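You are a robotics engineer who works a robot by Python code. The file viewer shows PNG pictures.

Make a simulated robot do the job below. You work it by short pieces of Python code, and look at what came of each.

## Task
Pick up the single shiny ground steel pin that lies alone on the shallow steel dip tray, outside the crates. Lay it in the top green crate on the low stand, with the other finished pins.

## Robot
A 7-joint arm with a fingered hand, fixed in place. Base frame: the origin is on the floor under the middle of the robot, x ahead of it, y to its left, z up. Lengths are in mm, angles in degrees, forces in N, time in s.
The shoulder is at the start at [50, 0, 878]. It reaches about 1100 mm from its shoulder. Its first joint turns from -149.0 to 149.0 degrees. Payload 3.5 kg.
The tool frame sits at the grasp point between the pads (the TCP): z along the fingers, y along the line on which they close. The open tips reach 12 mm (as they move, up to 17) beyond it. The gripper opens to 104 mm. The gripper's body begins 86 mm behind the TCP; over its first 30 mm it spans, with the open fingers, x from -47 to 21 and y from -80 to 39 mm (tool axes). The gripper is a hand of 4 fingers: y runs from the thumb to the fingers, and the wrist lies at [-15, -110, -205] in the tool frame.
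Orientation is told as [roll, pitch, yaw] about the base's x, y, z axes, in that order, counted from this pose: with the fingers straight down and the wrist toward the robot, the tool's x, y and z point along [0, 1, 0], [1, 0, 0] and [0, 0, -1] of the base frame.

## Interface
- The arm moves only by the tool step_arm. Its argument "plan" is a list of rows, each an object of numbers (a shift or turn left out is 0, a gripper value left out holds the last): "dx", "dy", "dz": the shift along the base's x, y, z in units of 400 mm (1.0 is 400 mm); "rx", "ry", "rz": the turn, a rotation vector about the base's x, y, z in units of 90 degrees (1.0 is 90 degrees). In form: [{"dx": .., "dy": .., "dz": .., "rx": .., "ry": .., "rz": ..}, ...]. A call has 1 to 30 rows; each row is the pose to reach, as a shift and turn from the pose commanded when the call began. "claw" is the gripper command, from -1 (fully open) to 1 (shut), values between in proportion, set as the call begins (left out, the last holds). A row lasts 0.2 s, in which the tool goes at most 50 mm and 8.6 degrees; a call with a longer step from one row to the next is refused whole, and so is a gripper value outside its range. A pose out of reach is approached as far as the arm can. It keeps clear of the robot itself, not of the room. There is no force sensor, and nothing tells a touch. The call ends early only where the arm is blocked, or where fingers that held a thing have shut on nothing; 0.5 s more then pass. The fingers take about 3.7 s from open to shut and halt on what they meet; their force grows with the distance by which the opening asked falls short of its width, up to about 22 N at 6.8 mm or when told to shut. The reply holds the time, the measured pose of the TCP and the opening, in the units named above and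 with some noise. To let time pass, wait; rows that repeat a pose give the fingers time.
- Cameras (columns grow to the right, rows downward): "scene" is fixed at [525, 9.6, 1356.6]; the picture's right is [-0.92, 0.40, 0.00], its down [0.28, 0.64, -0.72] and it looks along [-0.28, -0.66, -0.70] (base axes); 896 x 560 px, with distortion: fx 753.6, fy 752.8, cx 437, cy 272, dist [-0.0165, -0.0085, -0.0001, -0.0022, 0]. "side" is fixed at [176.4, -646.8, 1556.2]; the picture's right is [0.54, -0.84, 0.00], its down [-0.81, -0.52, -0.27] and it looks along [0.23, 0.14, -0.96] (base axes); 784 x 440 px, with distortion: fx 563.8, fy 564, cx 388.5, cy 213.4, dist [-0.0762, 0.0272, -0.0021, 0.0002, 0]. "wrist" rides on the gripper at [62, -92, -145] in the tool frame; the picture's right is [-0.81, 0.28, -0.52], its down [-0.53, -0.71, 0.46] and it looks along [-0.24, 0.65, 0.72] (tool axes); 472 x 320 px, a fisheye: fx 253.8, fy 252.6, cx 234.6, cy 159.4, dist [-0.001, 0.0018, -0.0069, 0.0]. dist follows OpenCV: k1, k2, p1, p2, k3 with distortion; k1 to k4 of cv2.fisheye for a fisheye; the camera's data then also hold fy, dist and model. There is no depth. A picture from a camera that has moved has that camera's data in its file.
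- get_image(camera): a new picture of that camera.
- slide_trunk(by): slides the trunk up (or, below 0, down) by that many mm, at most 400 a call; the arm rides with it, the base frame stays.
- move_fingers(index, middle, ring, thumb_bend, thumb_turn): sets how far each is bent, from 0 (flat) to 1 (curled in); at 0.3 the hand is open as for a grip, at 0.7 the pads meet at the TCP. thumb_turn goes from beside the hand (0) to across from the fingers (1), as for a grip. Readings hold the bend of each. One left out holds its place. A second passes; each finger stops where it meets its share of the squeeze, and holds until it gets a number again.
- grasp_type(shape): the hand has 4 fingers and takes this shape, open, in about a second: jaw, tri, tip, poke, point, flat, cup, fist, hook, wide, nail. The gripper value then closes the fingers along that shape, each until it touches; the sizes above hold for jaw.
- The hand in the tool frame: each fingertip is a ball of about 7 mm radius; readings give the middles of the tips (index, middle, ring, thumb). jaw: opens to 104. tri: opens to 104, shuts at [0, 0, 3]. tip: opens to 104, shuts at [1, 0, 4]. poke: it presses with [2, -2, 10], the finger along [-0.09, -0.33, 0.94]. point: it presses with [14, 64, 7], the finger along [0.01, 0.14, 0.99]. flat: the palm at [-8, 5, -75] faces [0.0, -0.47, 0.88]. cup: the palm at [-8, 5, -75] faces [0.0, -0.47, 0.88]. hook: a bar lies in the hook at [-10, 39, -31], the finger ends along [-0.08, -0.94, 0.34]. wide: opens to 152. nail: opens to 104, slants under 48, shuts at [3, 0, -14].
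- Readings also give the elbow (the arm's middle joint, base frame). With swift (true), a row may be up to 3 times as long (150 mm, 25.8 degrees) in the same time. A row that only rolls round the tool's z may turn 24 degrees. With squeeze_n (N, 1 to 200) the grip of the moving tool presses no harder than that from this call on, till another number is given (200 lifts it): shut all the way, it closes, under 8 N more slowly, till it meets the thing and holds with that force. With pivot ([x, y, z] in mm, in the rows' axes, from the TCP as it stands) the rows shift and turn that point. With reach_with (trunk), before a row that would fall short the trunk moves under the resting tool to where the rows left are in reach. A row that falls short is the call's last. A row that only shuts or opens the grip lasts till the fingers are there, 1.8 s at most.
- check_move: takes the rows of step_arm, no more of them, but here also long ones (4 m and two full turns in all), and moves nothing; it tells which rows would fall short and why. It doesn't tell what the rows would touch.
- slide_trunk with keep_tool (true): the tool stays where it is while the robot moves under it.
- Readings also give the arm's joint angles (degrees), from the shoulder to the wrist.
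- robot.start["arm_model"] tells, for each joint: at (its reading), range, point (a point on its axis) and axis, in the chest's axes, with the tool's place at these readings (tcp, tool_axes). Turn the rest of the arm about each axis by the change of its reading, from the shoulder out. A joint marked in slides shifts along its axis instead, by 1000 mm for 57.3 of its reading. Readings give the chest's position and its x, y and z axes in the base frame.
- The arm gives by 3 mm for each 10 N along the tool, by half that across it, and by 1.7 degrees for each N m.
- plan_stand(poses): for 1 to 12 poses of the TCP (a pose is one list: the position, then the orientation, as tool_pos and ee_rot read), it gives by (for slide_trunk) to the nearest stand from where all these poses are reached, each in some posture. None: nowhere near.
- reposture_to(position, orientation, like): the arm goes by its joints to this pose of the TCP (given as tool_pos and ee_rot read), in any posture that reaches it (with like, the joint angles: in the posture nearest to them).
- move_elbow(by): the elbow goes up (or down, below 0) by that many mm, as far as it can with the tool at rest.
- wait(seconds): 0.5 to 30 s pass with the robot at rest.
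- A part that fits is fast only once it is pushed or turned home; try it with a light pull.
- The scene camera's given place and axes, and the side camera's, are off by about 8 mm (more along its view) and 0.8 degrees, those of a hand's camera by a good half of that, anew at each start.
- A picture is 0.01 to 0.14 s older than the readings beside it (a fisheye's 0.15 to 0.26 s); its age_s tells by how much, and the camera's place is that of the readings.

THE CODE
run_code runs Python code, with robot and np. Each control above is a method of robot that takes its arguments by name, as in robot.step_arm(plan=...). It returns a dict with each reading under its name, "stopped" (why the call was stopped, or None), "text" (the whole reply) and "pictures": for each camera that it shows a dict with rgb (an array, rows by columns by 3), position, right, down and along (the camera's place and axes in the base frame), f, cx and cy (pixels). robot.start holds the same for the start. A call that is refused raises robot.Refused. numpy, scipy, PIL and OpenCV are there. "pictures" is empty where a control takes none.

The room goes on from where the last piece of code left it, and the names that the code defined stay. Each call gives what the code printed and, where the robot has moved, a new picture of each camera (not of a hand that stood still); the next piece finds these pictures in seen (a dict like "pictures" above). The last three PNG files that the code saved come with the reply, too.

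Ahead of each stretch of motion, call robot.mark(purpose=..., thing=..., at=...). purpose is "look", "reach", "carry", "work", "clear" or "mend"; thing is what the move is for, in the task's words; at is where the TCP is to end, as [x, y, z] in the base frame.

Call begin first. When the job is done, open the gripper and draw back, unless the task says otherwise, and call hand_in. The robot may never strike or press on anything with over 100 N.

Request:
begin()

```text
The code runs in /workdir/runs/start0.
time_s: 0.0
tool_pos: [298.1, -420.1, 821.3]
ee_rot: [0.0, 0.0, 0.0]
opening: 103.7
shape: jaw
bend: [0.3, 0.3, 0.3, 0.3, 0.97]
fingertips: [[5.9, 57.6, 2.9], [-11.2, 59.2, 3.8], [-27.5, 59.0, 0.4], [0.6, -59.1, 1.7]]
joint angles: [72.4, 108.1, 2.3, 2.3, 35.1, -94.3, -65.3]
elbow: [161.3, -342.3, 999.5]
trunk travel left (down, up): [-363.0, 347.0]
chest position: [0.1, -0.3, 878.0]
chest axes: [[1.0, 0.0002, 0.0009], [-0.0002, 1.0, 0.0002], [-0.0009, -0.0002, 1.0]]
at 0 s; pictures: scene, wrist, side
```

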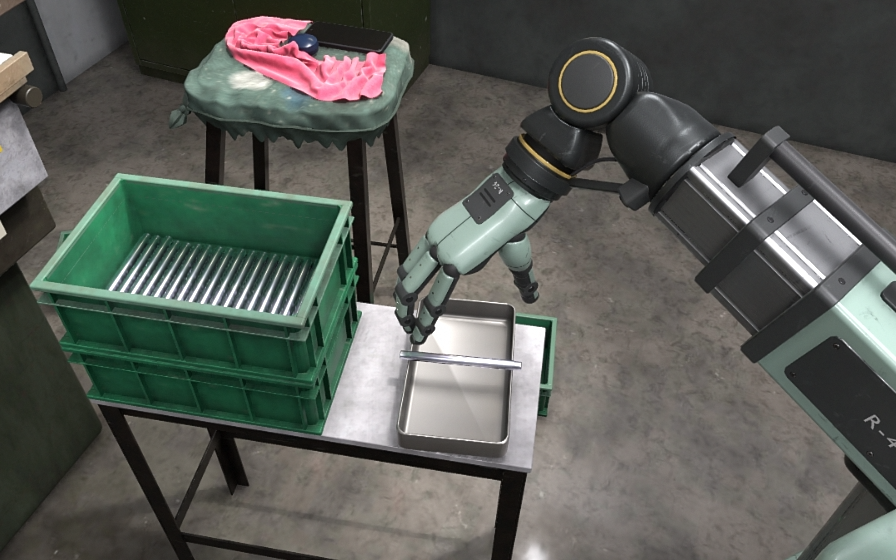

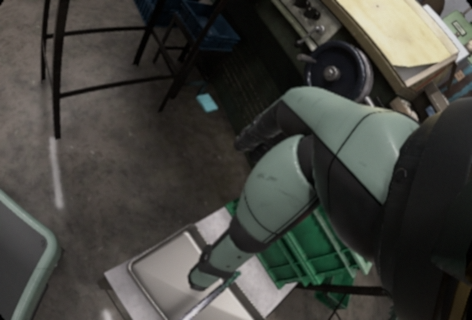

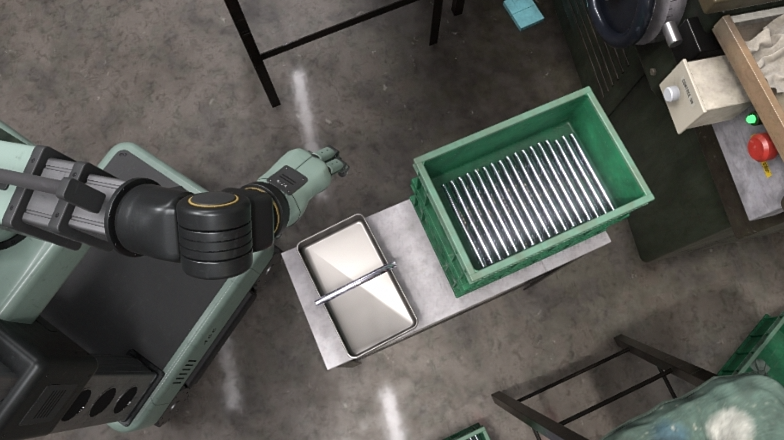

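```python
import cv2, numpy as np
from PIL import Image
print(robot.start.keys())
for k,v in robot.start.items():
    if k not in('pictures','text'): print(k,v)
P=robot.start['pictures']
for c,p in P.items():
    print(c,{k:v for k,v in p.items() if k!='rgb'})
def crop(p,x0,y0,x1,y1,s,name):
    im=p['rgb'][y0:y1,x0:x1]
    im=cv2.resize(im,None,fx=s,fy=s,interpolation=cv2.INTER_CUBIC)
    Image.fromarray(im).save(name)
crop(P['scene'],380,280,570,480,5,'a.png')
crop(P['side'],270,190,450,380,5,'b.png')
```

```text
dict_keys(['stopped', 'text', 'time_s', 'tool_pos', 'ee_rot', 'opening', 'shape', 'bend', 'fingertips', 'joint angles', 'elbow', 'trunk travel left (down, up)', 'chest position', 'chest axes', 'pictures', 'arm_model'])
stopped None
time_s 0.0
tool_pos [298.1, -420.1, 821.3]
ee_rot [0.0, 0.0, 0.0]
opening 103.7
shape jaw
bend [0.3, 0.3, 0.3, 0.3, 0.97]
fingertips [[5.9, 57.6, 2.9], [-11.2, 59.2, 3.8], [-27.5, 59.0, 0.4], [0.6, -59.1, 1.7]]
joint angles [72.4, 108.1, 2.3, 2.3, 35.1, -94.3, -65.3]
elbow [161.3, -342.3, 999.5]
trunk travel left (down, up) [-363.0, 347.0]
chest position [0.1, -0.3, 878.0]
chest axes [[1.0, 0.0002, 0.0009], [-0.0002, 1.0, 0.0002], [-0.0009, -0.0002, 1.0]]
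arm_model {'at': [72.37, 108.14, 2.28, 2.29, 35.09, -94.33, -65.27], 'range': [[-147.0, 147.0], [38.0, 138.0], [0.0, 14.0], [0.0, 14.0], [-164.0, 164.0], [-115.0, 115.0], [-172.0, 172.0]], 'point': [[50.7, 0.2, -129.4], [50.8, 0.2, 0.6], [142.9, -289.5, 100.2], [160.2, -343.7, 118.8], [160.2, -343.7, 118.8], [189.0, -434.3, 149.9], [228.0, -434.3, 98.0]], 'axis': [[-0.0009, -0.0002, -1.0], [-0.953, -0.3029, 0.0009], [0.2881, -0.9056, 0.3113], [0.2881, -0.9056, 0.3113], [0.2881, -0.9056, 0.3113], [-0.7261, -0.4185, -0.5456], [0.6008, -0.0002, -0.7994]], 'slides': [False, False, True, True, False, False, False], 'tcp': [299.2, -419.3, -55.4], 'tool_axes': [[0.0, 1.0, -0.0003], [1.0, 0.0, -0.0013], [-0.0013, -0.0003, -1.0]]}
scene {'position': array([ 525. ,    9.6, 1356.6]), 'right': array([-0.9179,  0.3968,  0.    ]), 'down': array([ 0.2773,  0.6417, -0.7151]), 'along': array([-0.2837, -0.6564, -0.699 ]), 'f': 753.6, 'cx': 437.0, 'cy': 272.0, 'fy': 752.8, 'dist': array([-0.0165, -0.0085, -0.0001, -0.0022,  0.    ]), 'model': 'radial', 'age_s': 0.069}
wrist {'position': array([ 205.4, -359.1,  967.5]), 'right': array([ 0.2742, -0.8106,  0.5174]), 'down': array([-0.7135, -0.5323, -0.4556]), 'along': array([ 0.6447, -0.2443, -0.7244]), 'f': 253.8, 'cx': 234.6, 'cy': 159.4, 'fy': 252.6, 'dist': array([-0.001 ,  0.0018, -0.0069,  0.    ]), 'model': 'fisheye', 'age_s': 0.253}
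side {'position': array([ 176.4, -646.8, 1556.2]), 'right': array([ 0.539 , -0.8423,  0.    ]), 'down': array([-0.8114, -0.5192, -0.2685]), 'along': array([ 0.2262,  0.1447, -0.9633]), 'f': 563.8, 'cx': 388.5, 'cy': 213.4, 'fy': 564.0, 'dist': array([-0.0762,  0.0272, -0.0021,  0.0002,  0.    ]), 'model': 'radial', 'age_s': 0.068}
at 0 s; pictures: a.png, b.png
```

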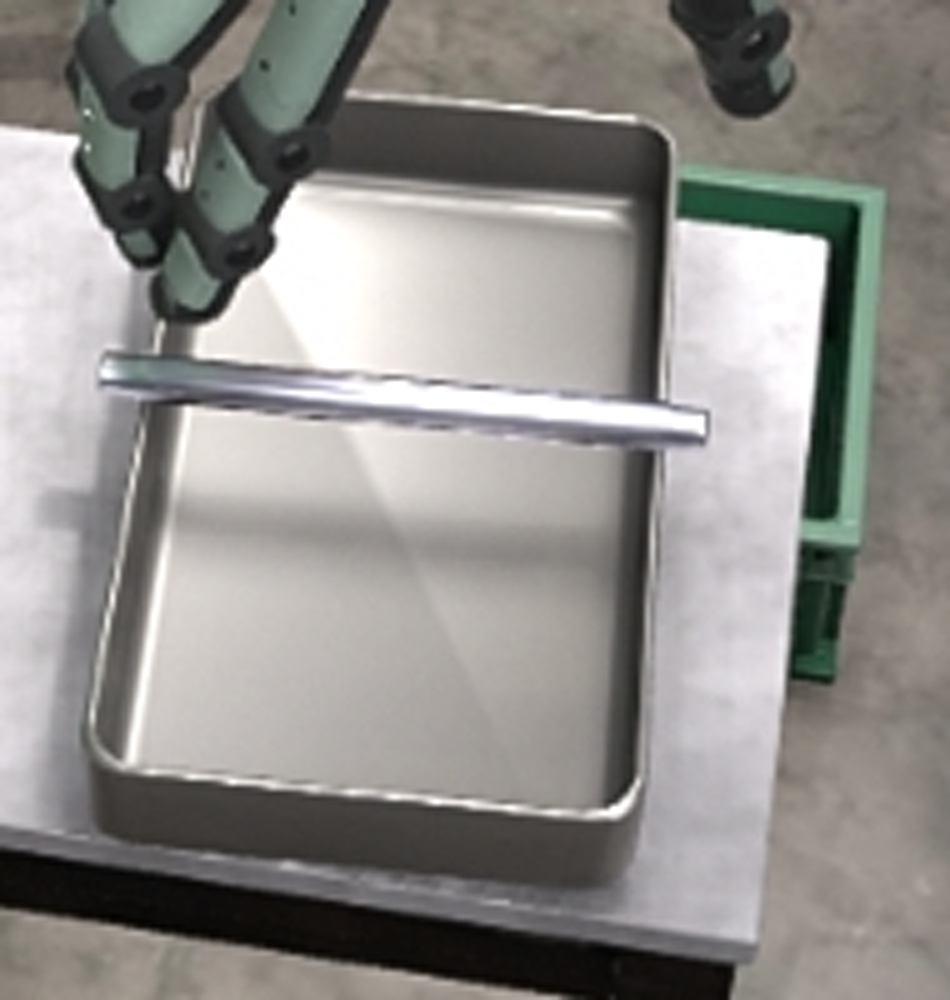

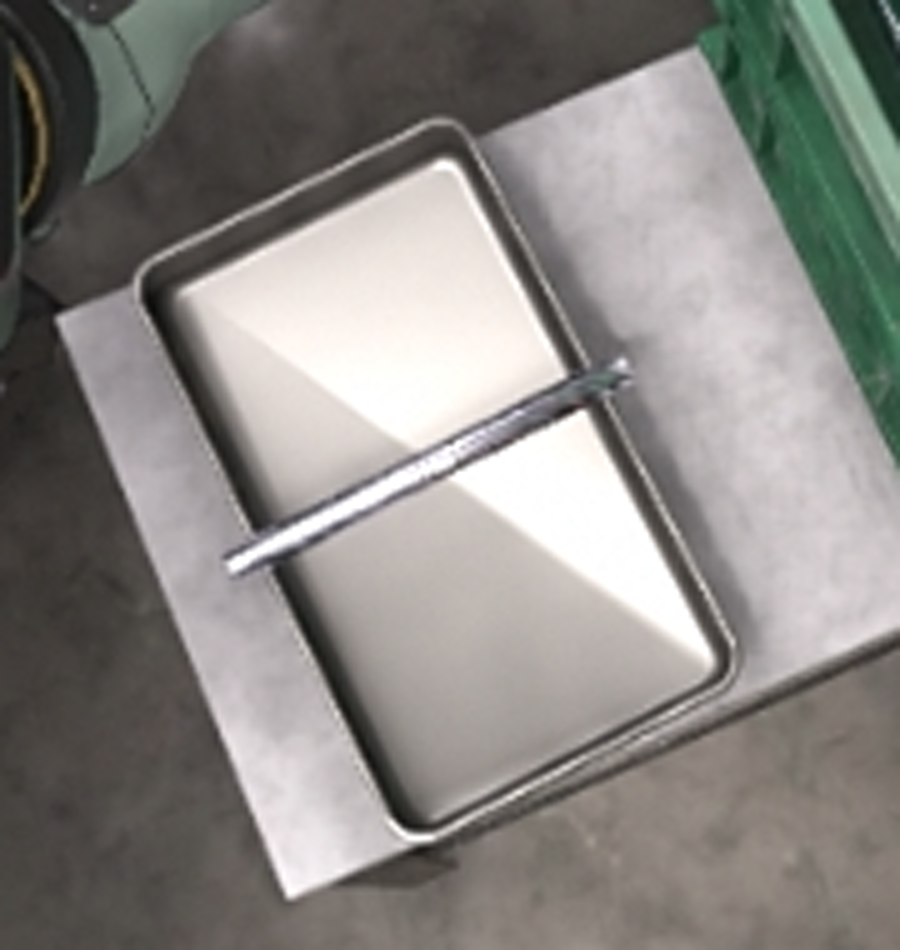

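```python
def avg(cam,n=6):
    ps=[robot.get_image(camera=cam)['pictures'][cam] for i in range(n)]
    p=dict(ps[-1]); p['rgb']=np.mean([q['rgb'] for q in ps],0).round().astype(np.uint8); return p
S=avg('scene');D=avg('side');W=avg('wrist')
def KD(p): return np.array([[p['f'],0,p['cx']],[0,p['fy'],p['cy']],[0,0,1.]]),np.array(p['dist'],float)
def RM(p): return np.array([p['right'],p['down'],p['along']],float)
def ray(p,uv):
    K,d=KD(p); a=np.array(uv,float).reshape(1,1,2)
    n=(cv2.fisheye.undistortPoints(a,K,d) if p['model']=='fisheye' else cv2.undistortPoints(a,K,d)).ravel()
    v=RM(p).T@np.array([n[0],n[1],1]); return np.array(p['position'],float),v/np.linalg.norm(v)
def proj(p,X):
    K,d=KD(p); X=np.atleast_2d(np.array(X,float)); c=(X-p['position'])@RM(p).T
    if p['model']=='fisheye': return cv2.fisheye.projectPoints(c.reshape(-1,1,3),np.zeros(3),np.zeros(3),K,d)[0].reshape(-1,2)
    return cv2.projectPoints(c,np.zeros(3),np.zeros(3),K,d)[0].reshape(-1,2)
def tri(*obs):
    A=np.zeros((3,3));b=np.zeros(3);rs=[]
    for p,uv in obs:
        o,v=ray(p,uv);M=np.eye(3)-np.outer(v,v);A+=M;b+=M@o;rs.append((o,M))
    X=np.linalg.solve(A,b);return X.round(1),[round(float(np.linalg.norm(M@(X-o))),1) for o,M in rs]
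def onz(p,uv,z):
    o,v=ray(p,uv);return (o+v*(z-o[2])/v[2]).round(1)
def un(x,y,x0,y0,s): return ((x+.5)/s-.5+x0,(y+.5)/s-.5+y0)
sa=lambda x,y:(S,un(x,y,380,280,5)); sb=lambda x,y:(D,un(x,y,270,190,5))
print('pin end crate',tri(sa(102,371),sb(628,372)))
print('pin end other',tri(sa(708,427),sb(228,566)))
print('table corner near',tri(sa(757,944),sb(57,318)))
print('table corner far',tri(sa(828,238),sb(289,897)))
print('tray c',tri(sa(98,757),sb(450,120)),tri(sa(630,808),sb(139,278)),tri(sa(665,127),sb(408,835)))
crop(S,20,160,380,440,3,'a.png')
crop(D,395,70,675,310,4,'b.png')
crop(W,0,0,472,320,2.5,'c.png')
```

```text
pin end crate (array([ 327.7, -563.6,  622. ]), [0.2, 0.2])
pin end other (array([ 199.4, -486.5,  624.4]), [2.0, 2.0])
table corner near (array([ 239.9, -377.6,  577.1]), [2.1, 2.1])
table corner far (array([ 120. , -559.4,  583.4]), [1.9, 1.9])
tray c (array([ 369.4, -462.9,  614.3]), [0.9, 0.9]) (array([ 263.7, -402.9,  613.3]), [2.7, 2.7]) (array([ 159.6, -584.4,  620.1]), [1.5, 1.5])
at 0 s; pictures: a.png, b.png, c.png
```

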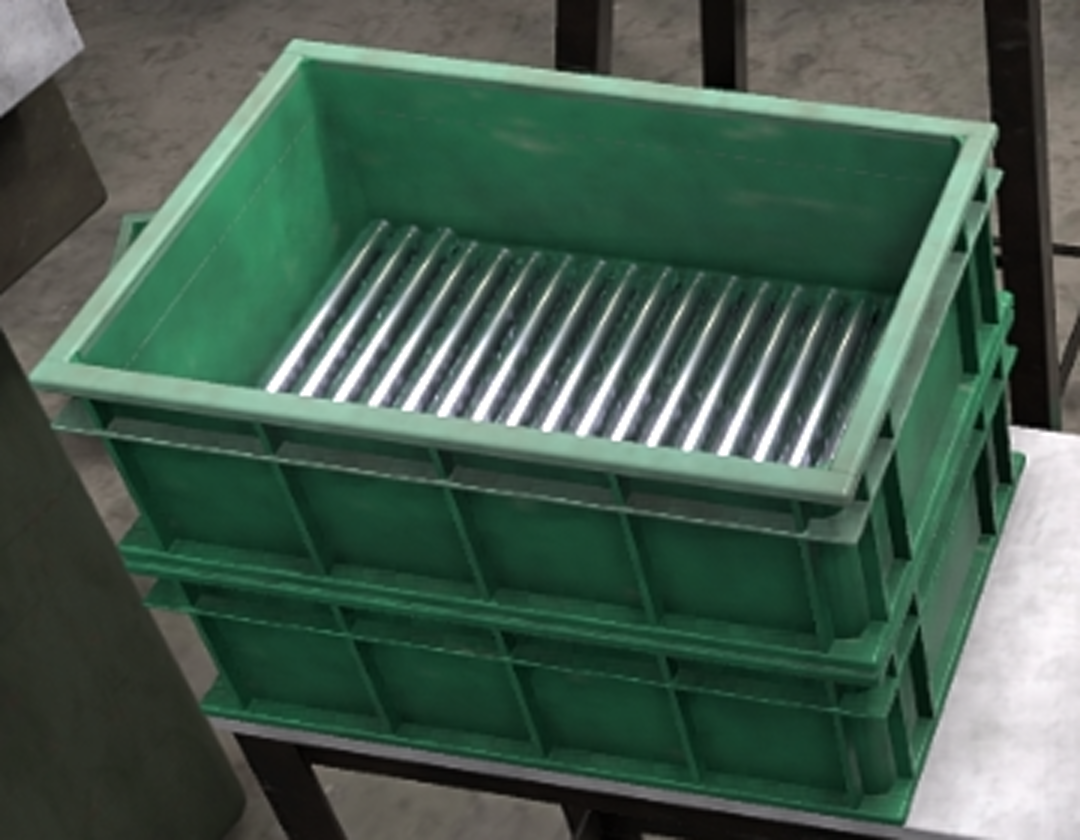

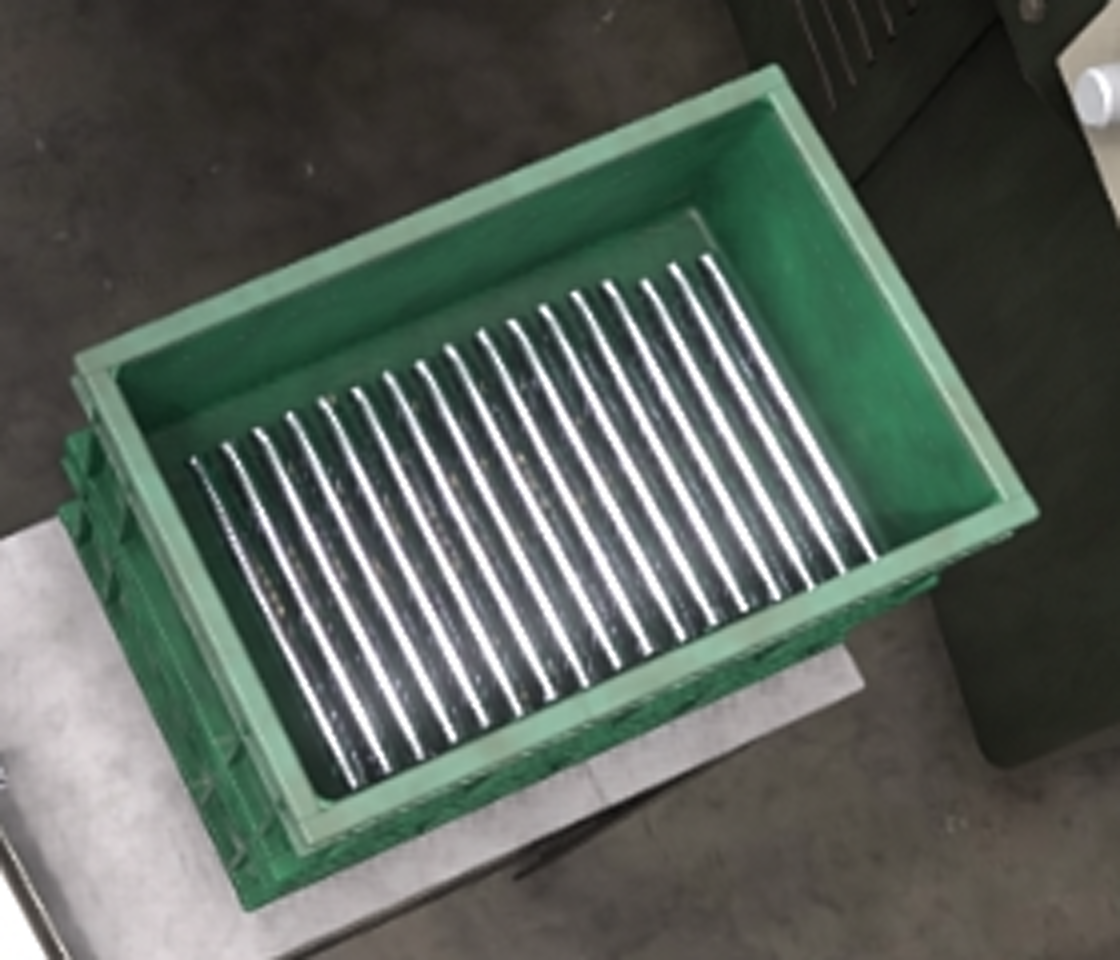

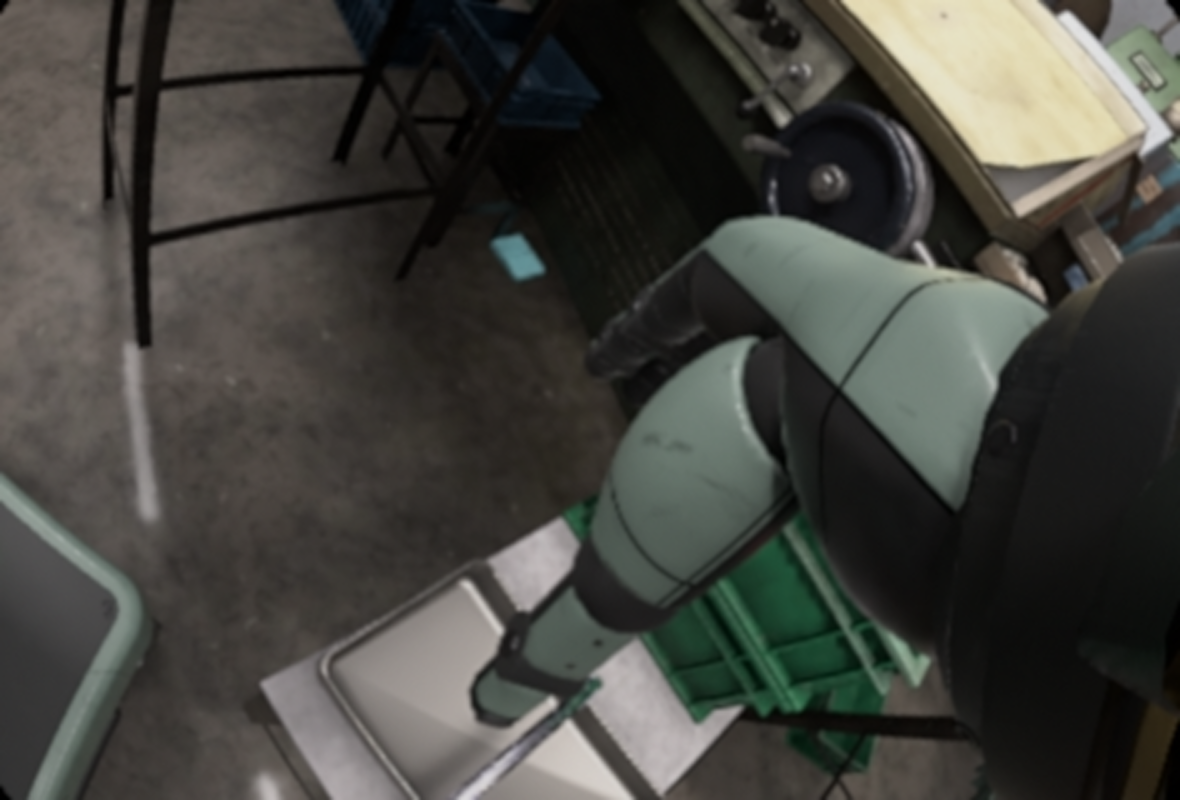

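```python
ca=lambda x,y:(S,un(x,y,20,160,3)); cb=lambda x,y:(D,un(x,y,395,70,4)); cw=lambda x,y:(W,un(x,y,0,0,2.5))
print('rim near/left',tri(ca(32,375),cb(776,64)))
print('rim far/left',tri(ca(293,40),cb(1038,512)))
print('rim far/right',tri(ca(997,124),cb(306,844)))
print('rim near/right',tri(ca(851,495),cb(75,356)))
print('inner',tri(ca(72,362),cb(768,96)),tri(ca(302,56),cb(1003,498)),tri(ca(962,137),cb(322,802)),tri(ca(830,470),cb(116,370)))
print('crate foot',tri(ca(905,822),cb(57,514)),tri(ca(1025,456),cb(248,910)))
# far pin ends
print('pin4',tri(ca(473,243),cb(778,599)),'pin5',tri(ca(505,250),cb(745,610)),'pin8',tri(ca(601,261),cb(650,654)),'pin12',tri(ca(735,277),cb(519,714)),'pin15',tri(ca(834,289),cb(420,757)))
print('wrist check: table corner',tri(sa(757,944),sb(57,318),cw(260,684)), 'pin end',tri(sa(102,371),sb(628,372),cw(597,684)))
from scipy.spatial.transform import Rotation as Rot
R0=np.array([[0,1,0],[1,0,0],[0,0,-1.]]).T
def Rtool(e): return Rot.from_euler('xyz',e,degrees=True).as_matrix()@R0
def tips(r): return np.array(r['tool_pos'])+np.array(r['fingertips'])@Rtool(r['ee_rot']).T
T=tips(robot.start);print(T)
def over(p,pts,box,s,name,rad=None):
    x0,y0,x1,y1=box
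    im=cv2.resize(p['rgb'][y0:y1,x0:x1],None,fx=s,fy=s,interpolation=cv2.INTER_CUBIC)
    im=(255*(im/255.)**0.75).astype(np.uint8)
    for X,uv in zip(np.atleast_2d(pts),proj(p,pts)):
        c=(int(round((uv[0]-x0+.5)*s-.5)),int(round((uv[1]-y0+.5)*s-.5)))
        cv2.circle(im,c,2,(255,0,0),-1)
        if rad: cv2.circle(im,c,int(rad*p['f']/np.linalg.norm(X-p['position'])*s),(255,255,0),1)
    Image.fromarray(im).save(name)
over(S,T,(380,230,560,370),6,'a.png',7)
over(D,T,(270,130,370,220),9,'b.png',7)
over(W,T,(150,100,330,320),4,'c.png',7)
```

```text
rim near/left (array([ 697.7, -680.8,  784. ]), [2.4, 2.4])
rim far/left (array([ 587.8, -844.4,  786.5]), [3.0, 3.0])
rim far/right (array([ 338.1, -678.9,  785.5]), [0.4, 0.4])
rim near/right (array([ 447.7, -515.7,  780.3]), [1.0, 1.0])
inner (array([ 684.7, -684.5,  782.2]), [2.3, 2.3]) (array([ 585.5, -831.1,  786.8]), [3.1, 3.1]) (array([ 353.6, -676.1,  785.9]), [0.4, 0.4]) (array([ 451.2, -530.9,  779.1]), [1.3, 1.3])
crate foot (array([ 449.2, -516.2,  582.6]), [0.2, 0.2]) (array([ 340.8, -680.3,  589.4]), [0.1, 0.1])
pin4 (array([ 543.3, -792.7,  699.8]), [2.7, 2.7]) pin5 (array([ 531.8, -783.5,  699.5]), [2.2, 2.2]) pin8 (array([ 495.2, -759.7,  699.8]), [2.1, 2.1]) pin12 (array([ 445.4, -727.2,  700. ]), [1.3, 1.3]) pin15 (array([ 409.2, -702.7,  700.8]), [0.9, 0.9])
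wrist check: table corner (array([ 237.7, -374.6,  575.4]), [2.6, 5.4, 7.3]) pin end (array([ 325.7, -562.3,  613. ]), [6.6, 3.3, 8.2])
[[ 355.7 -414.2  818.4]
 [ 357.3 -431.3  817.5]
 [ 357.1 -447.6  820.9]
 [ 239.  -419.5  819.6]]
at 0 s; pictures: a.png, b.png, c.png
```

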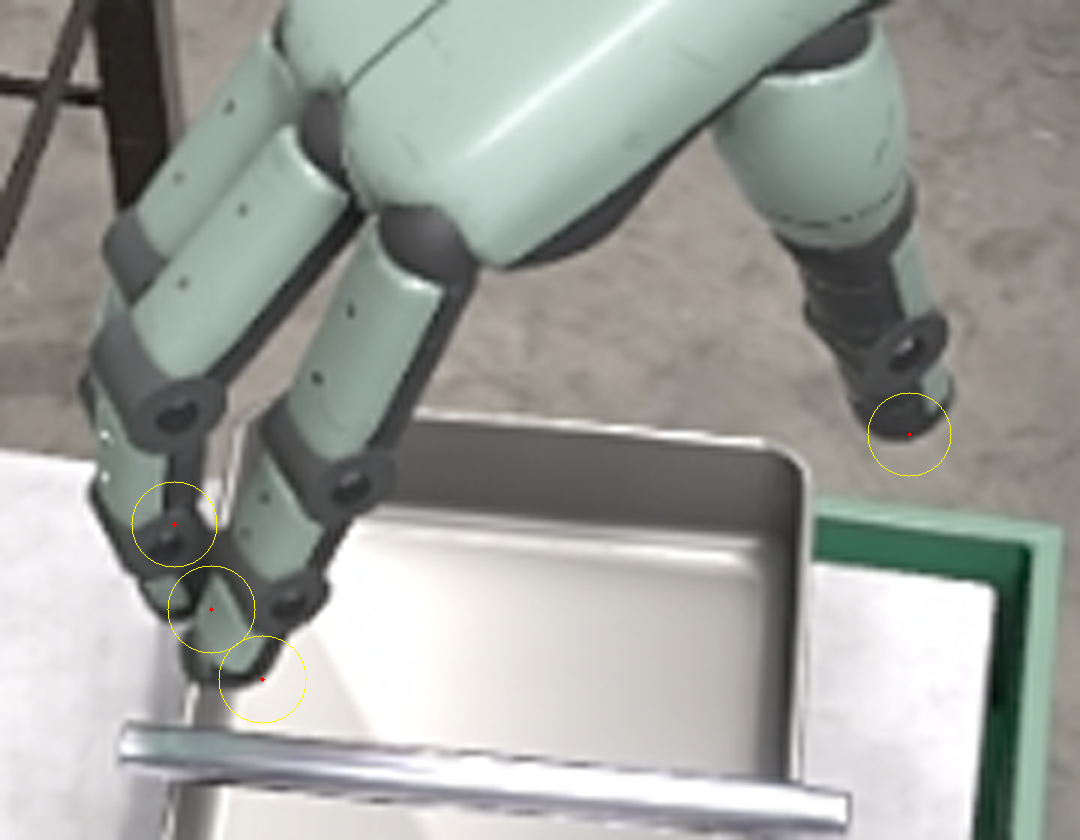

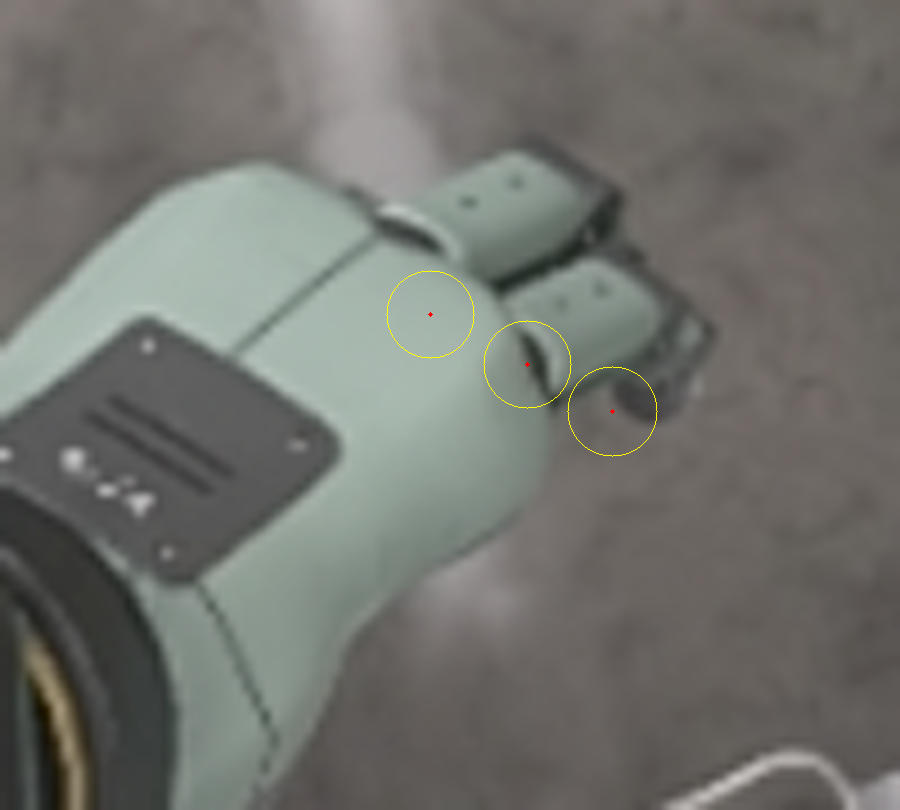

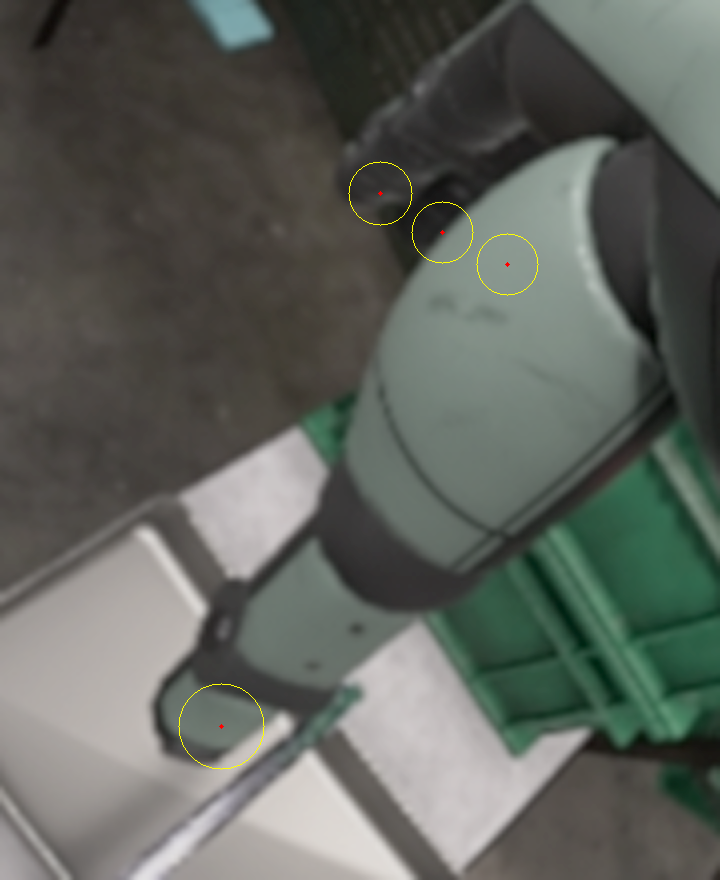

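```python
from scipy.optimize import least_squares
S['name']='scene';D['name']='side';W['name']='wrist'
def corr(p,e):
    q=dict(p);R=RM(p)
    q['position']=np.array(p['position'])+R.T@e[:3]
    R2=Rot.from_rotvec(np.radians(e[3:])).as_matrix()@R
    q['right'],q['down'],q['along']=R2;return q
pts={
 'pinA':[sa(102,371),sb(628,372),cw(597,684)],
 'pinB':[sa(708,427),sb(228,566)],
 'tab1':[sa(757,944),sb(57,318),cw(260,684)],
 'tab2':[sa(828,238),sb(289,897)],
 'r1':[ca(32,375),cb(776,64)],'r2':[ca(293,40),cb(1038,512)],'r3':[ca(997,124),cb(306,844)],'r4':[ca(851,495),cb(75,356)],
 'i1':[ca(72,362),cb(768,96)],'i2':[ca(302,56),cb(1003,498)],'i3':[ca(962,137),cb(322,802)],'i4':[ca(830,470),cb(116,370)],
 'f4':[ca(905,822),cb(57,514),cw(563,515)],'f3':[ca(1025,456),cb(248,910),cw(697,721)],
 'p4':[ca(473,243),cb(778,599)],'p8':[ca(601,261),cb(650,654)],'p12':[ca(735,277),cb(519,714)],'p15':[ca(834,289),cb(420,757)],
}
levels=[['pinA','pinB'],['tab1','tab2'],['r1','r2','r3','r4'],['i1','i2','i3','i4'],['p4','p8','p12','p15']]
known=[(S,un(228,645,380,230,6),T[0],2.),(S,un(178,585,380,230,6),T[1],2.),(S,un(893,400,380,230,6),T[3],2.),
 (D,un(655,380,270,130,9),T[2],2.),
 (W,un(368,175,150,100,4),T[0],2.),(W,un(198,712,150,100,4),T[3],2.5)]
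cams=['scene','side','wrist']
def bundle():
    names=list(pts);X0=np.array([tri(*pts[n])[0] for n in names])
    def res(x):
        E={c:x[6*i:6*i+6] for i,c in enumerate(cams)};X=dict(zip(names,x[18:].reshape(-1,3)));r=[]
        for c in cams:
            k=.55 if c=='wrist' else 1
            r+=list(E[c]/(np.array([4.5,4.5,8,.5,.5,.5])*k))
        C={}
        def cc(p):
            if id(p) not in C: C[id(p)]=corr(p,E[p['name']])
            return C[id(p)]
        for n in names:
            for p,uv in pts[n]: r+=list((proj(cc(p),X[n])[0]-uv)/(1.0 if p['name']=='wrist' else .7))
        for L in levels:
            z=np.array([X[n][2] for n in L]);r+=list((z-z.mean())/.5)
        for p,uv,Y,s in known: r+=list((proj(cc(p),Y)[0]-uv)/s)
        return np.array(r)
    o=least_squares(res,np.r_[np.zeros(18),X0.ravel()],diff_step=None,x_scale='jac',loss='soft_l1',f_scale=2)
    sd=np.sqrt(np.diag(np.linalg.inv(o.jac.T@o.jac)))
    E={c:o.x[6*i:6*i+6] for i,c in enumerate(cams)};X=dict(zip(names,o.x[18:].reshape(-1,3)))
    print('cost',o.cost,len(o.fun)-len(o.x))
    for c in cams: print(c,E[c].round(2))
    for n,s in zip(names,sd[18:].reshape(-1,3)): print(n,X[n].round(1),s.round(1),[(proj(corr(p,E[p['name']]),X[n])[0]-uv).round(1).tolist() for p,uv in pts[n]])
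    print([(p['name'],(proj(corr(p,E[p['name']]),Y)[0]-uv).round(1).tolist()) for p,uv,Y,s in known])
    return E,X
E,X=bundle()
def row(dp,rv=(0,0,0)): return dict(dx=dp[0]/400,dy=dp[1]/400,dz=dp[2]/400,rx=rv[0]/90,ry=rv[1]/90,rz=rv[2]/90)
p0=np.array(robot.start['tool_pos']);pc=(X['pinA']+X['pinB'])/2;cc_=np.mean([X[k] for k in('i1','i2','i3','i4')],0)
print(pc,cc_)
r=robot.check_move(plan=[row(pc+[0,0,60]-p0,(0,0,-121)),row(pc-p0,(0,0,-121)),row(pc+[0,0,200]-p0,(0,0,-100)),row(cc_+[0,0,50]-p0,(0,0,-34)),row(cc_+[0,0,-72]-p0,(0,0,-34))]);print(r['text'])
crop(S,392,340,532,380,8,'a.png');crop(D,305,252,405,312,10,'b.png')
```

```text
cost 11.628726686239293 54
scene [-0.92 -2.42  8.54  0.67 -0.41  0.31]
side [-2.68  2.03 -3.49  0.24  0.27  0.24]
wrist [ 2.44  2.14 -0.05  0.12 -0.11  0.1 ]
pinA [ 321.3 -560.2  610.8] [1.5 2.2 3.4] [[0.7, -0.3], [0.3, -0.5], [0.2, -0.8]]
pinB [ 191.1 -483.9  611.1] [1.7 2.  3.4] [[-0.1, 0.4], [0.1, 0.5]]
tab1 [ 232.2 -373.2  567.7] [1.5 1.6 3.8] [[-0.0, -0.2], [-0.1, -0.3], [-0.1, 0.2]]
tab2 [ 110.4 -557.7  567.8] [2.2 2.5 3.8] [[-0.2, 0.2], [-0.1, 0.3]]
r1 [ 693.7 -677.3  773.1] [3.5 3.3 2.3] [[-0.0, 0.5], [0.2, 0.5]]
r2 [ 584.8 -843.2  772.8] [3.2 4.2 2.3] [[-0.2, -0.3], [-0.2, 0.0]]
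r3 [ 333.2 -677.3  772.9] [1.6 2.7 2.3] [[0.2, -0.0], [0.2, -0.2]]
r4 [ 442.5 -511.2  772.8] [1.6 1.9 2.3] [[-0.3, -0.3], [-0.5, 0.0]]
i1 [ 680.5 -680.3  772.3] [3.4 3.3 2.3] [[-0.1, -0.0], [-0.1, 0.1]]
i2 [ 582.7 -830.2  772.4] [3.1 4.1 2.3] [[-0.1, 0.2], [0.0, 0.2]]
i3 [ 348.8 -674.8  772.4] [1.6 2.7 2.3] [[0.1, 0.4], [0.3, 0.2]]
i4 [ 445.9 -526.   772.1] [1.6 2.  2.3] [[-0.5, -0.6], [-1.1, -0.0]]
f4 [ 443.4 -512.1  571.9] [1.8 2.2 3.9] [[0.3, -0.0], [0.5, -0.3], [-0.3, 0.0]]
f3 [ 334.6 -678.3  573.9] [1.8 3.1 4. ] [[-0.2, 0.1], [-0.2, 0.0], [0.4, 0.6]]
p4 [ 539.6 -790.8  686. ] [2.8 3.9 2.9] [[0.2, -0.1], [0.1, -0.3]]
p8 [ 491.1 -757.8  686.1] [2.5 3.5 2.9] [[0.2, -0.1], [0.1, -0.2]]
p12 [ 440.9 -725.5  686.1] [2.1 3.2 2.9] [[0.1, 0.0], [0.1, -0.1]]
p15 [ 404.4 -701.3  686.2] [1.9 3.  2.9] [[0.0, 0.3], [0.2, 0.2]]
[('scene', [0.8, 0.2]), ('scene', [0.6, -1.6]), ('scene', [-1.0, 0.2]), ('side', [0.2, -0.3]), ('wrist', [-0.2, 1.5]), ('wrist', [1.1, -0.1])]
[ 256.17211013 -522.03228091  610.95611292] [ 514.46471794 -677.82552673  772.31436612]
every row is in reach
fingertips at the last pose, as now bent (base frame): [[566.0, -705.0, 699.0], [558.0, -719.0, 698.0], [548.0, -733.0, 702.0], [466.0, -644.0, 700.0]]
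at 0 s; pictures: scene, wrist, side, a.png, b.png
```

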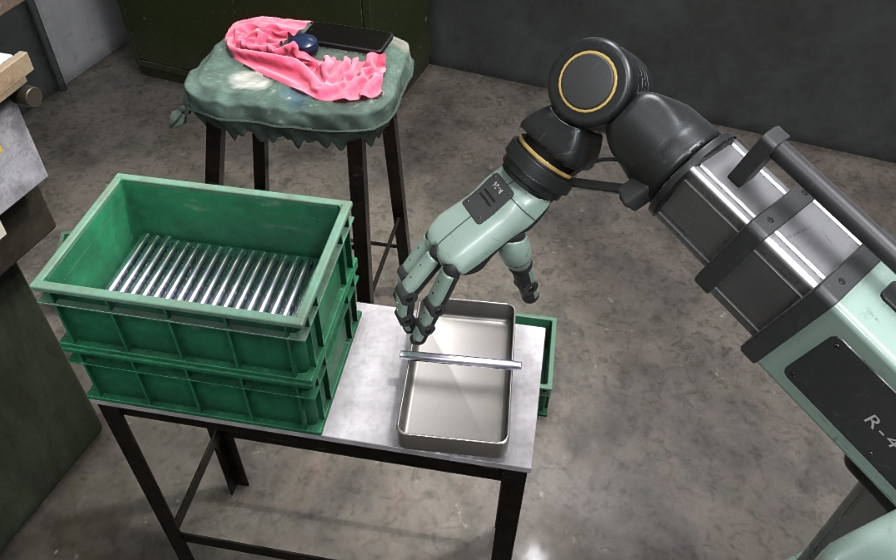

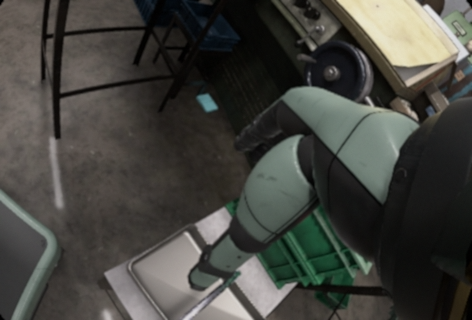

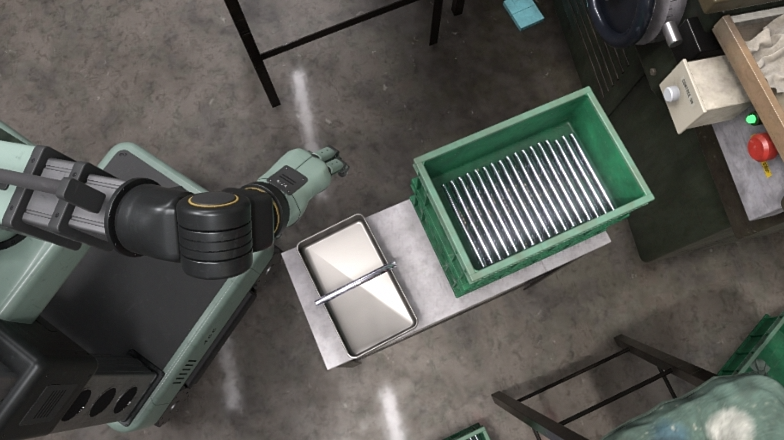

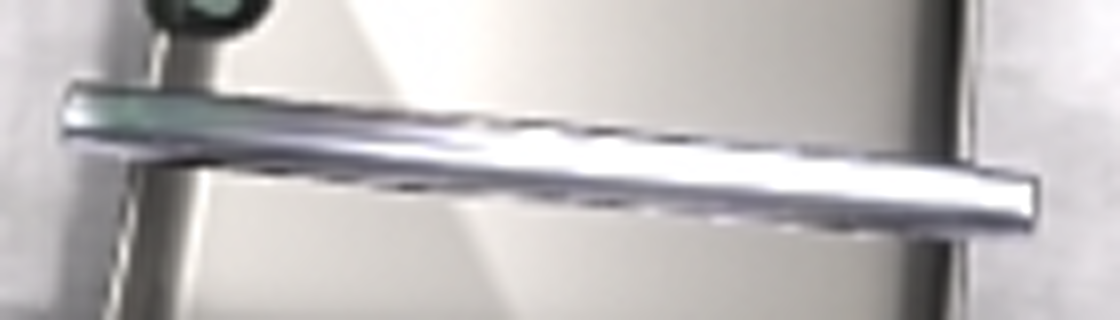

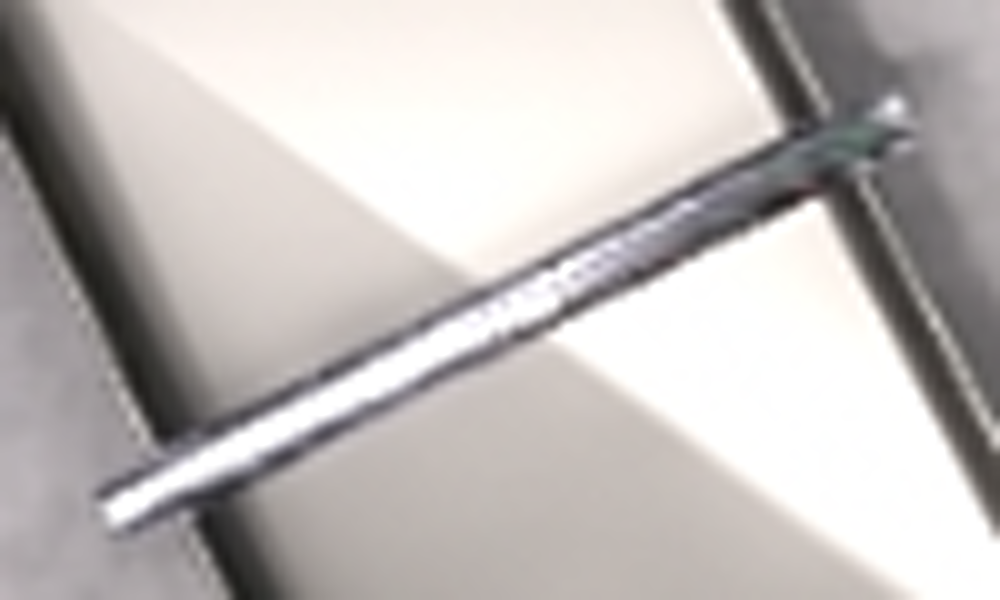

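```python
cmd=dict(p=np.array(robot.start['tool_pos'],float),yaw=0.)
def prof(n,a=0.2):
    t=(np.arange(n)+.5)/n; v=np.minimum(1,np.minimum(t,1-t)/a); return np.cumsum(v)/v.sum()
def show(r): print({k:r[k] for k in('stopped','time_s','tool_pos','ee_rot','opening','bend','fingertips','joint angles','elbow','chest position')})
def run(ps,yaws,**kw):
    r=robot.step_arm(plan=[row(np.array(p)-cmd['p'],(0,0,y-cmd['yaw'])) for p,y in zip(ps,yaws)],**kw)
    cmd['p']=np.array(ps[-1],float);cmd['yaw']=yaws[-1];show(r);return r
def go(p,yaw,n,**kw):
    s=prof(n);p=np.array(p,float)
    return run([cmd['p']+(p-cmd['p'])*k for k in s],[cmd['yaw']+(yaw-cmd['yaw'])*k for k in s],**kw)
robot.mark(purpose='reach',thing='the single steel pin on the dip tray',at=[256,-522,613])
r=robot.grasp_type(shape='tri');show(r)
r1=go(pc+[0,0,45],-120.4,20,claw=0.05)
```

```text
{'stopped': None, 'time_s': 0.9, 'tool_pos': [298.0, -420.1, 821.3], 'ee_rot': [0.0, 0.0, 0.0], 'opening': 102.2, 'bend': [0.31, 0.3, 0.92, 0.3, 0.97], 'fingertips': [[8.5, 58.5, 2.8], [-9.7, 59.2, 3.9], [-24.7, -7.0, -50.3], [0.6, -59.1, 1.7]], 'joint angles': [72.4, 108.1, 2.3, 2.3, 35.1, -94.3, -65.3], 'elbow': [161.3, -342.3, 999.5], 'chest position': [0.1, -0.3, 878.0]}
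{'stopped': None, 'time_s': 5.7, 'tool_pos': [256.7, -522.4, 656.3], 'ee_rot': [0.0, 0.1, -120.5], 'opening': 47.7, 'bend': [0.51, 0.51, 0.95, 0.51, 1.0], 'fingertips': [[8.5, 31.0, 4.8], [-9.0, 30.6, 3.9], [-25.8, -6.9, -54.8], [-0.2, -33.0, 2.3]], 'joint angles': [59.2, 88.1, 2.5, 2.5, -33.7, -71.7, 67.5], 'elbow': [248.2, -335.0, 867.1], 'chest position': [0.2, -0.3, 878.0]}
at 6 s; pictures: scene, wrist, side
```

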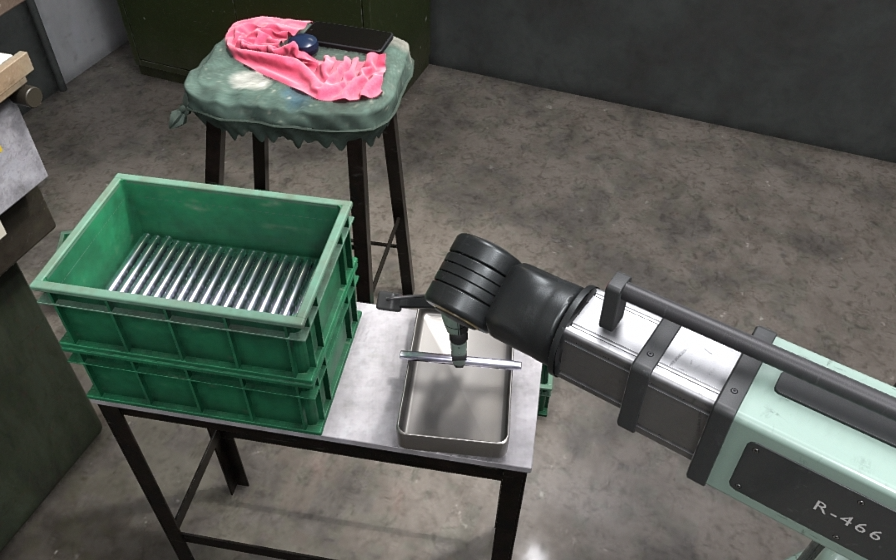

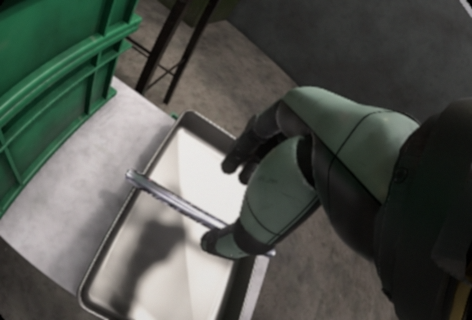

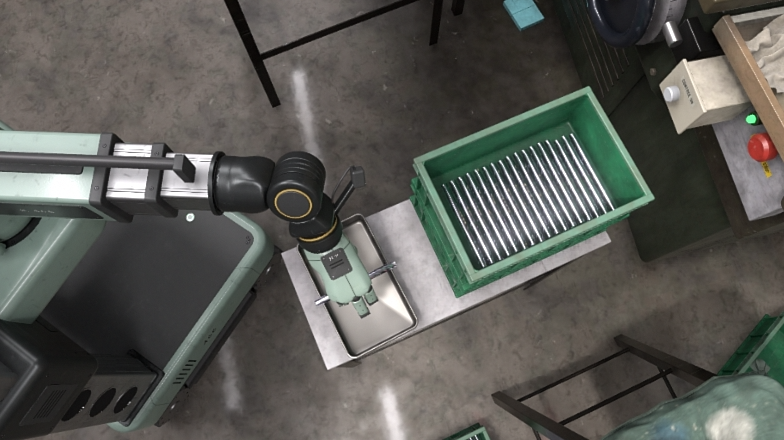

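```python
def avg(cam,n=6):
    ps=[robot.get_image(camera=cam)['pictures'][cam] for i in range(n)]
    p=dict(ps[-1]); p['rgb']=np.mean([q['rgb'] for q in ps],0).round().astype(np.uint8)
    for k in('position','right','down','along'): p[k]=np.mean([q[k] for q in ps],0)
    p['name']=cam;return p
S1=avg('scene');D1=avg('side');W1=avg('wrist')
T1=tips(r1)
Q=np.array([X[k] for k in('pinA','pinB','f3','f4','tab2','r3')])
over(corr(W1,E['wrist']),np.r_[T1[[0,1,3]],Q],(0,60,300,320),4,'a.png',7)
over(corr(S1,E['scene']),np.r_[T1[[0,1,3]],Q],(370,280,540,390),7,'b.png',7)
over(corr(D1,E['side']),np.r_[T1[[0,1,3]],Q],(300,230,410,330),9,'c.png',7)
```

```text
at 6 s; pictures: a.png, b.png, c.png
```

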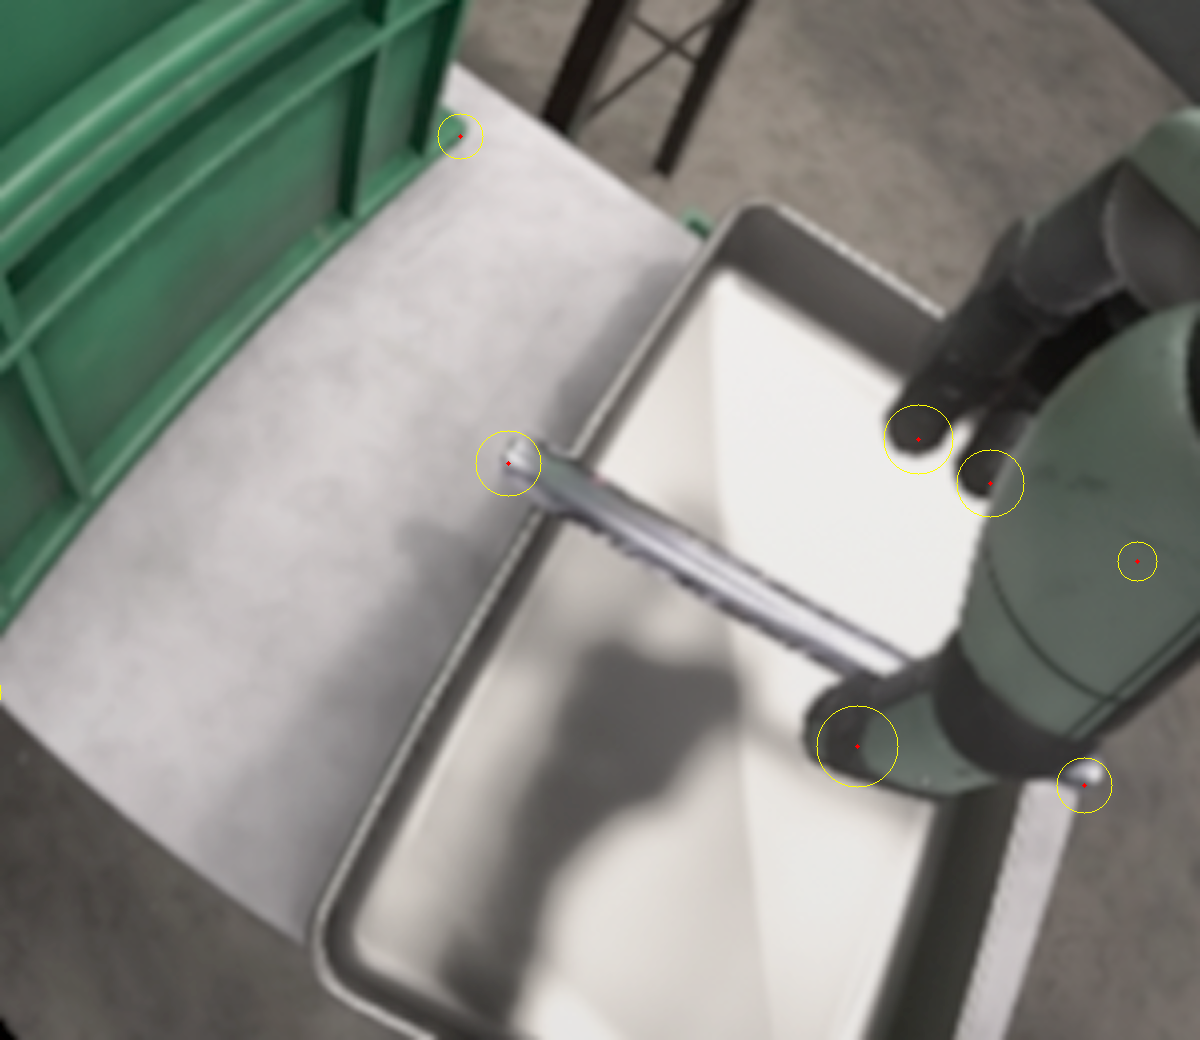

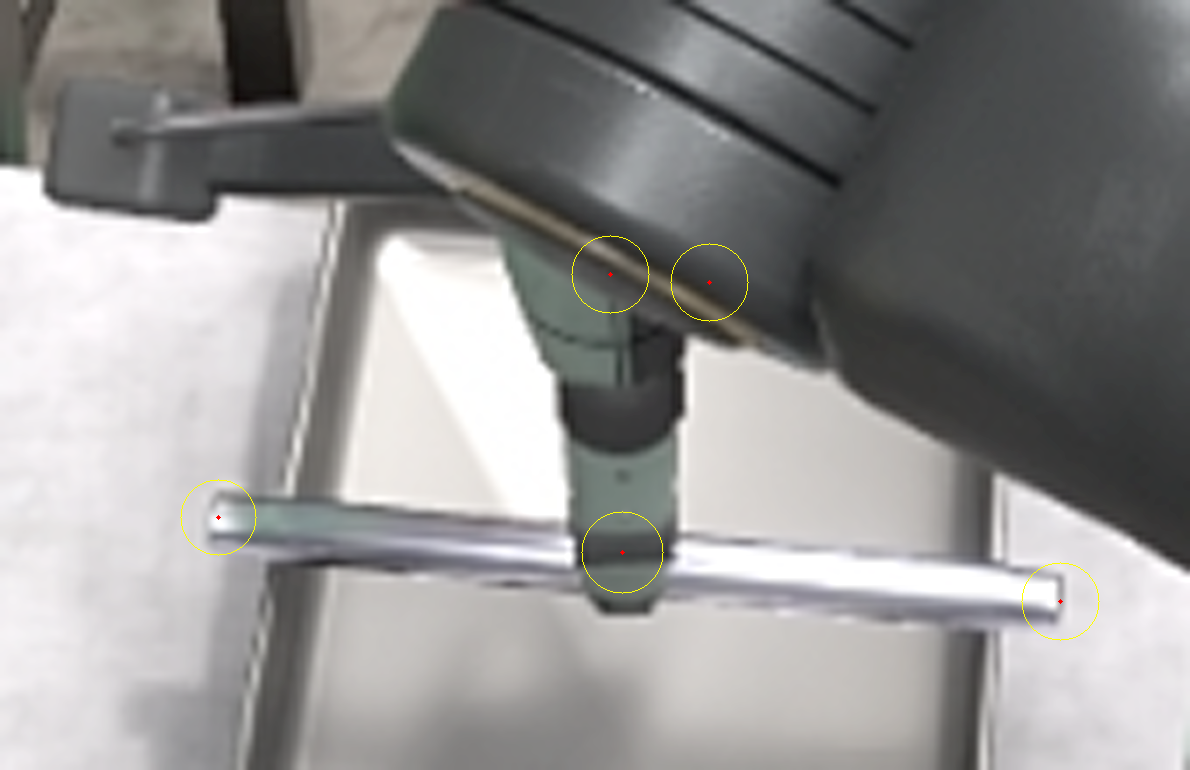

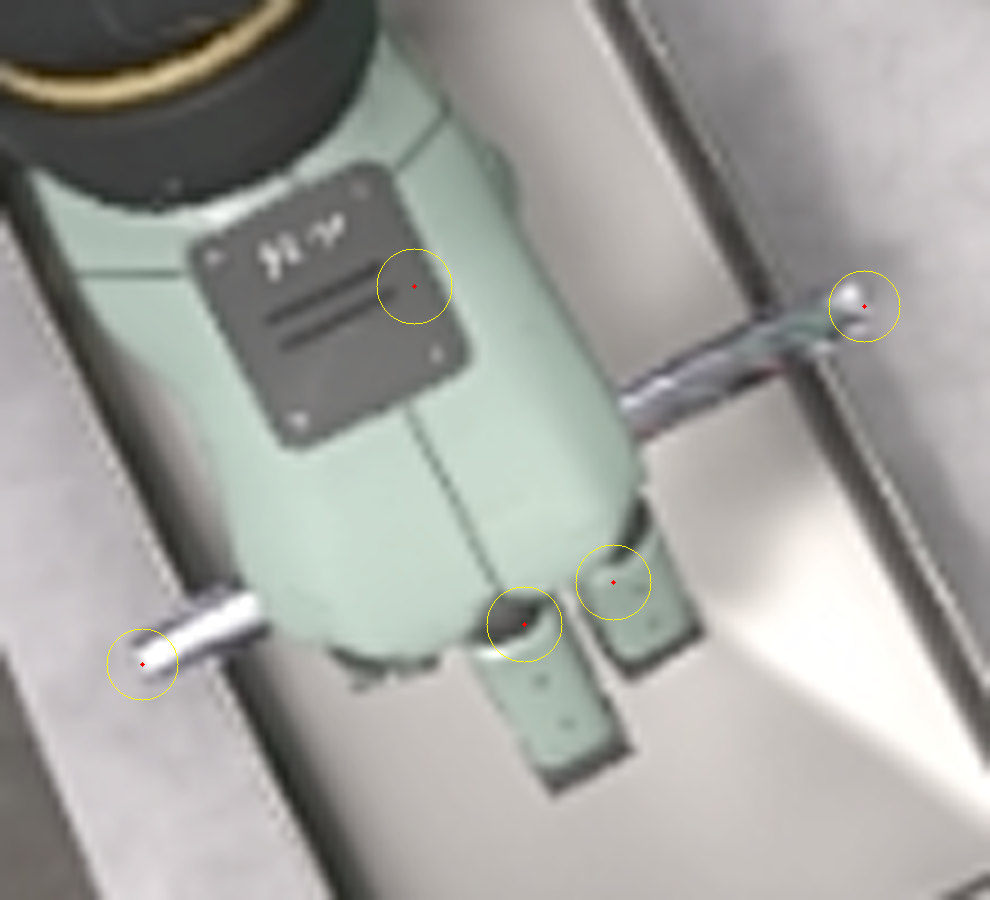

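```python
over(S,T,(450,160,530,240),10,'a.png',7)
```

```text
at 6 s; pictures: a.png
```

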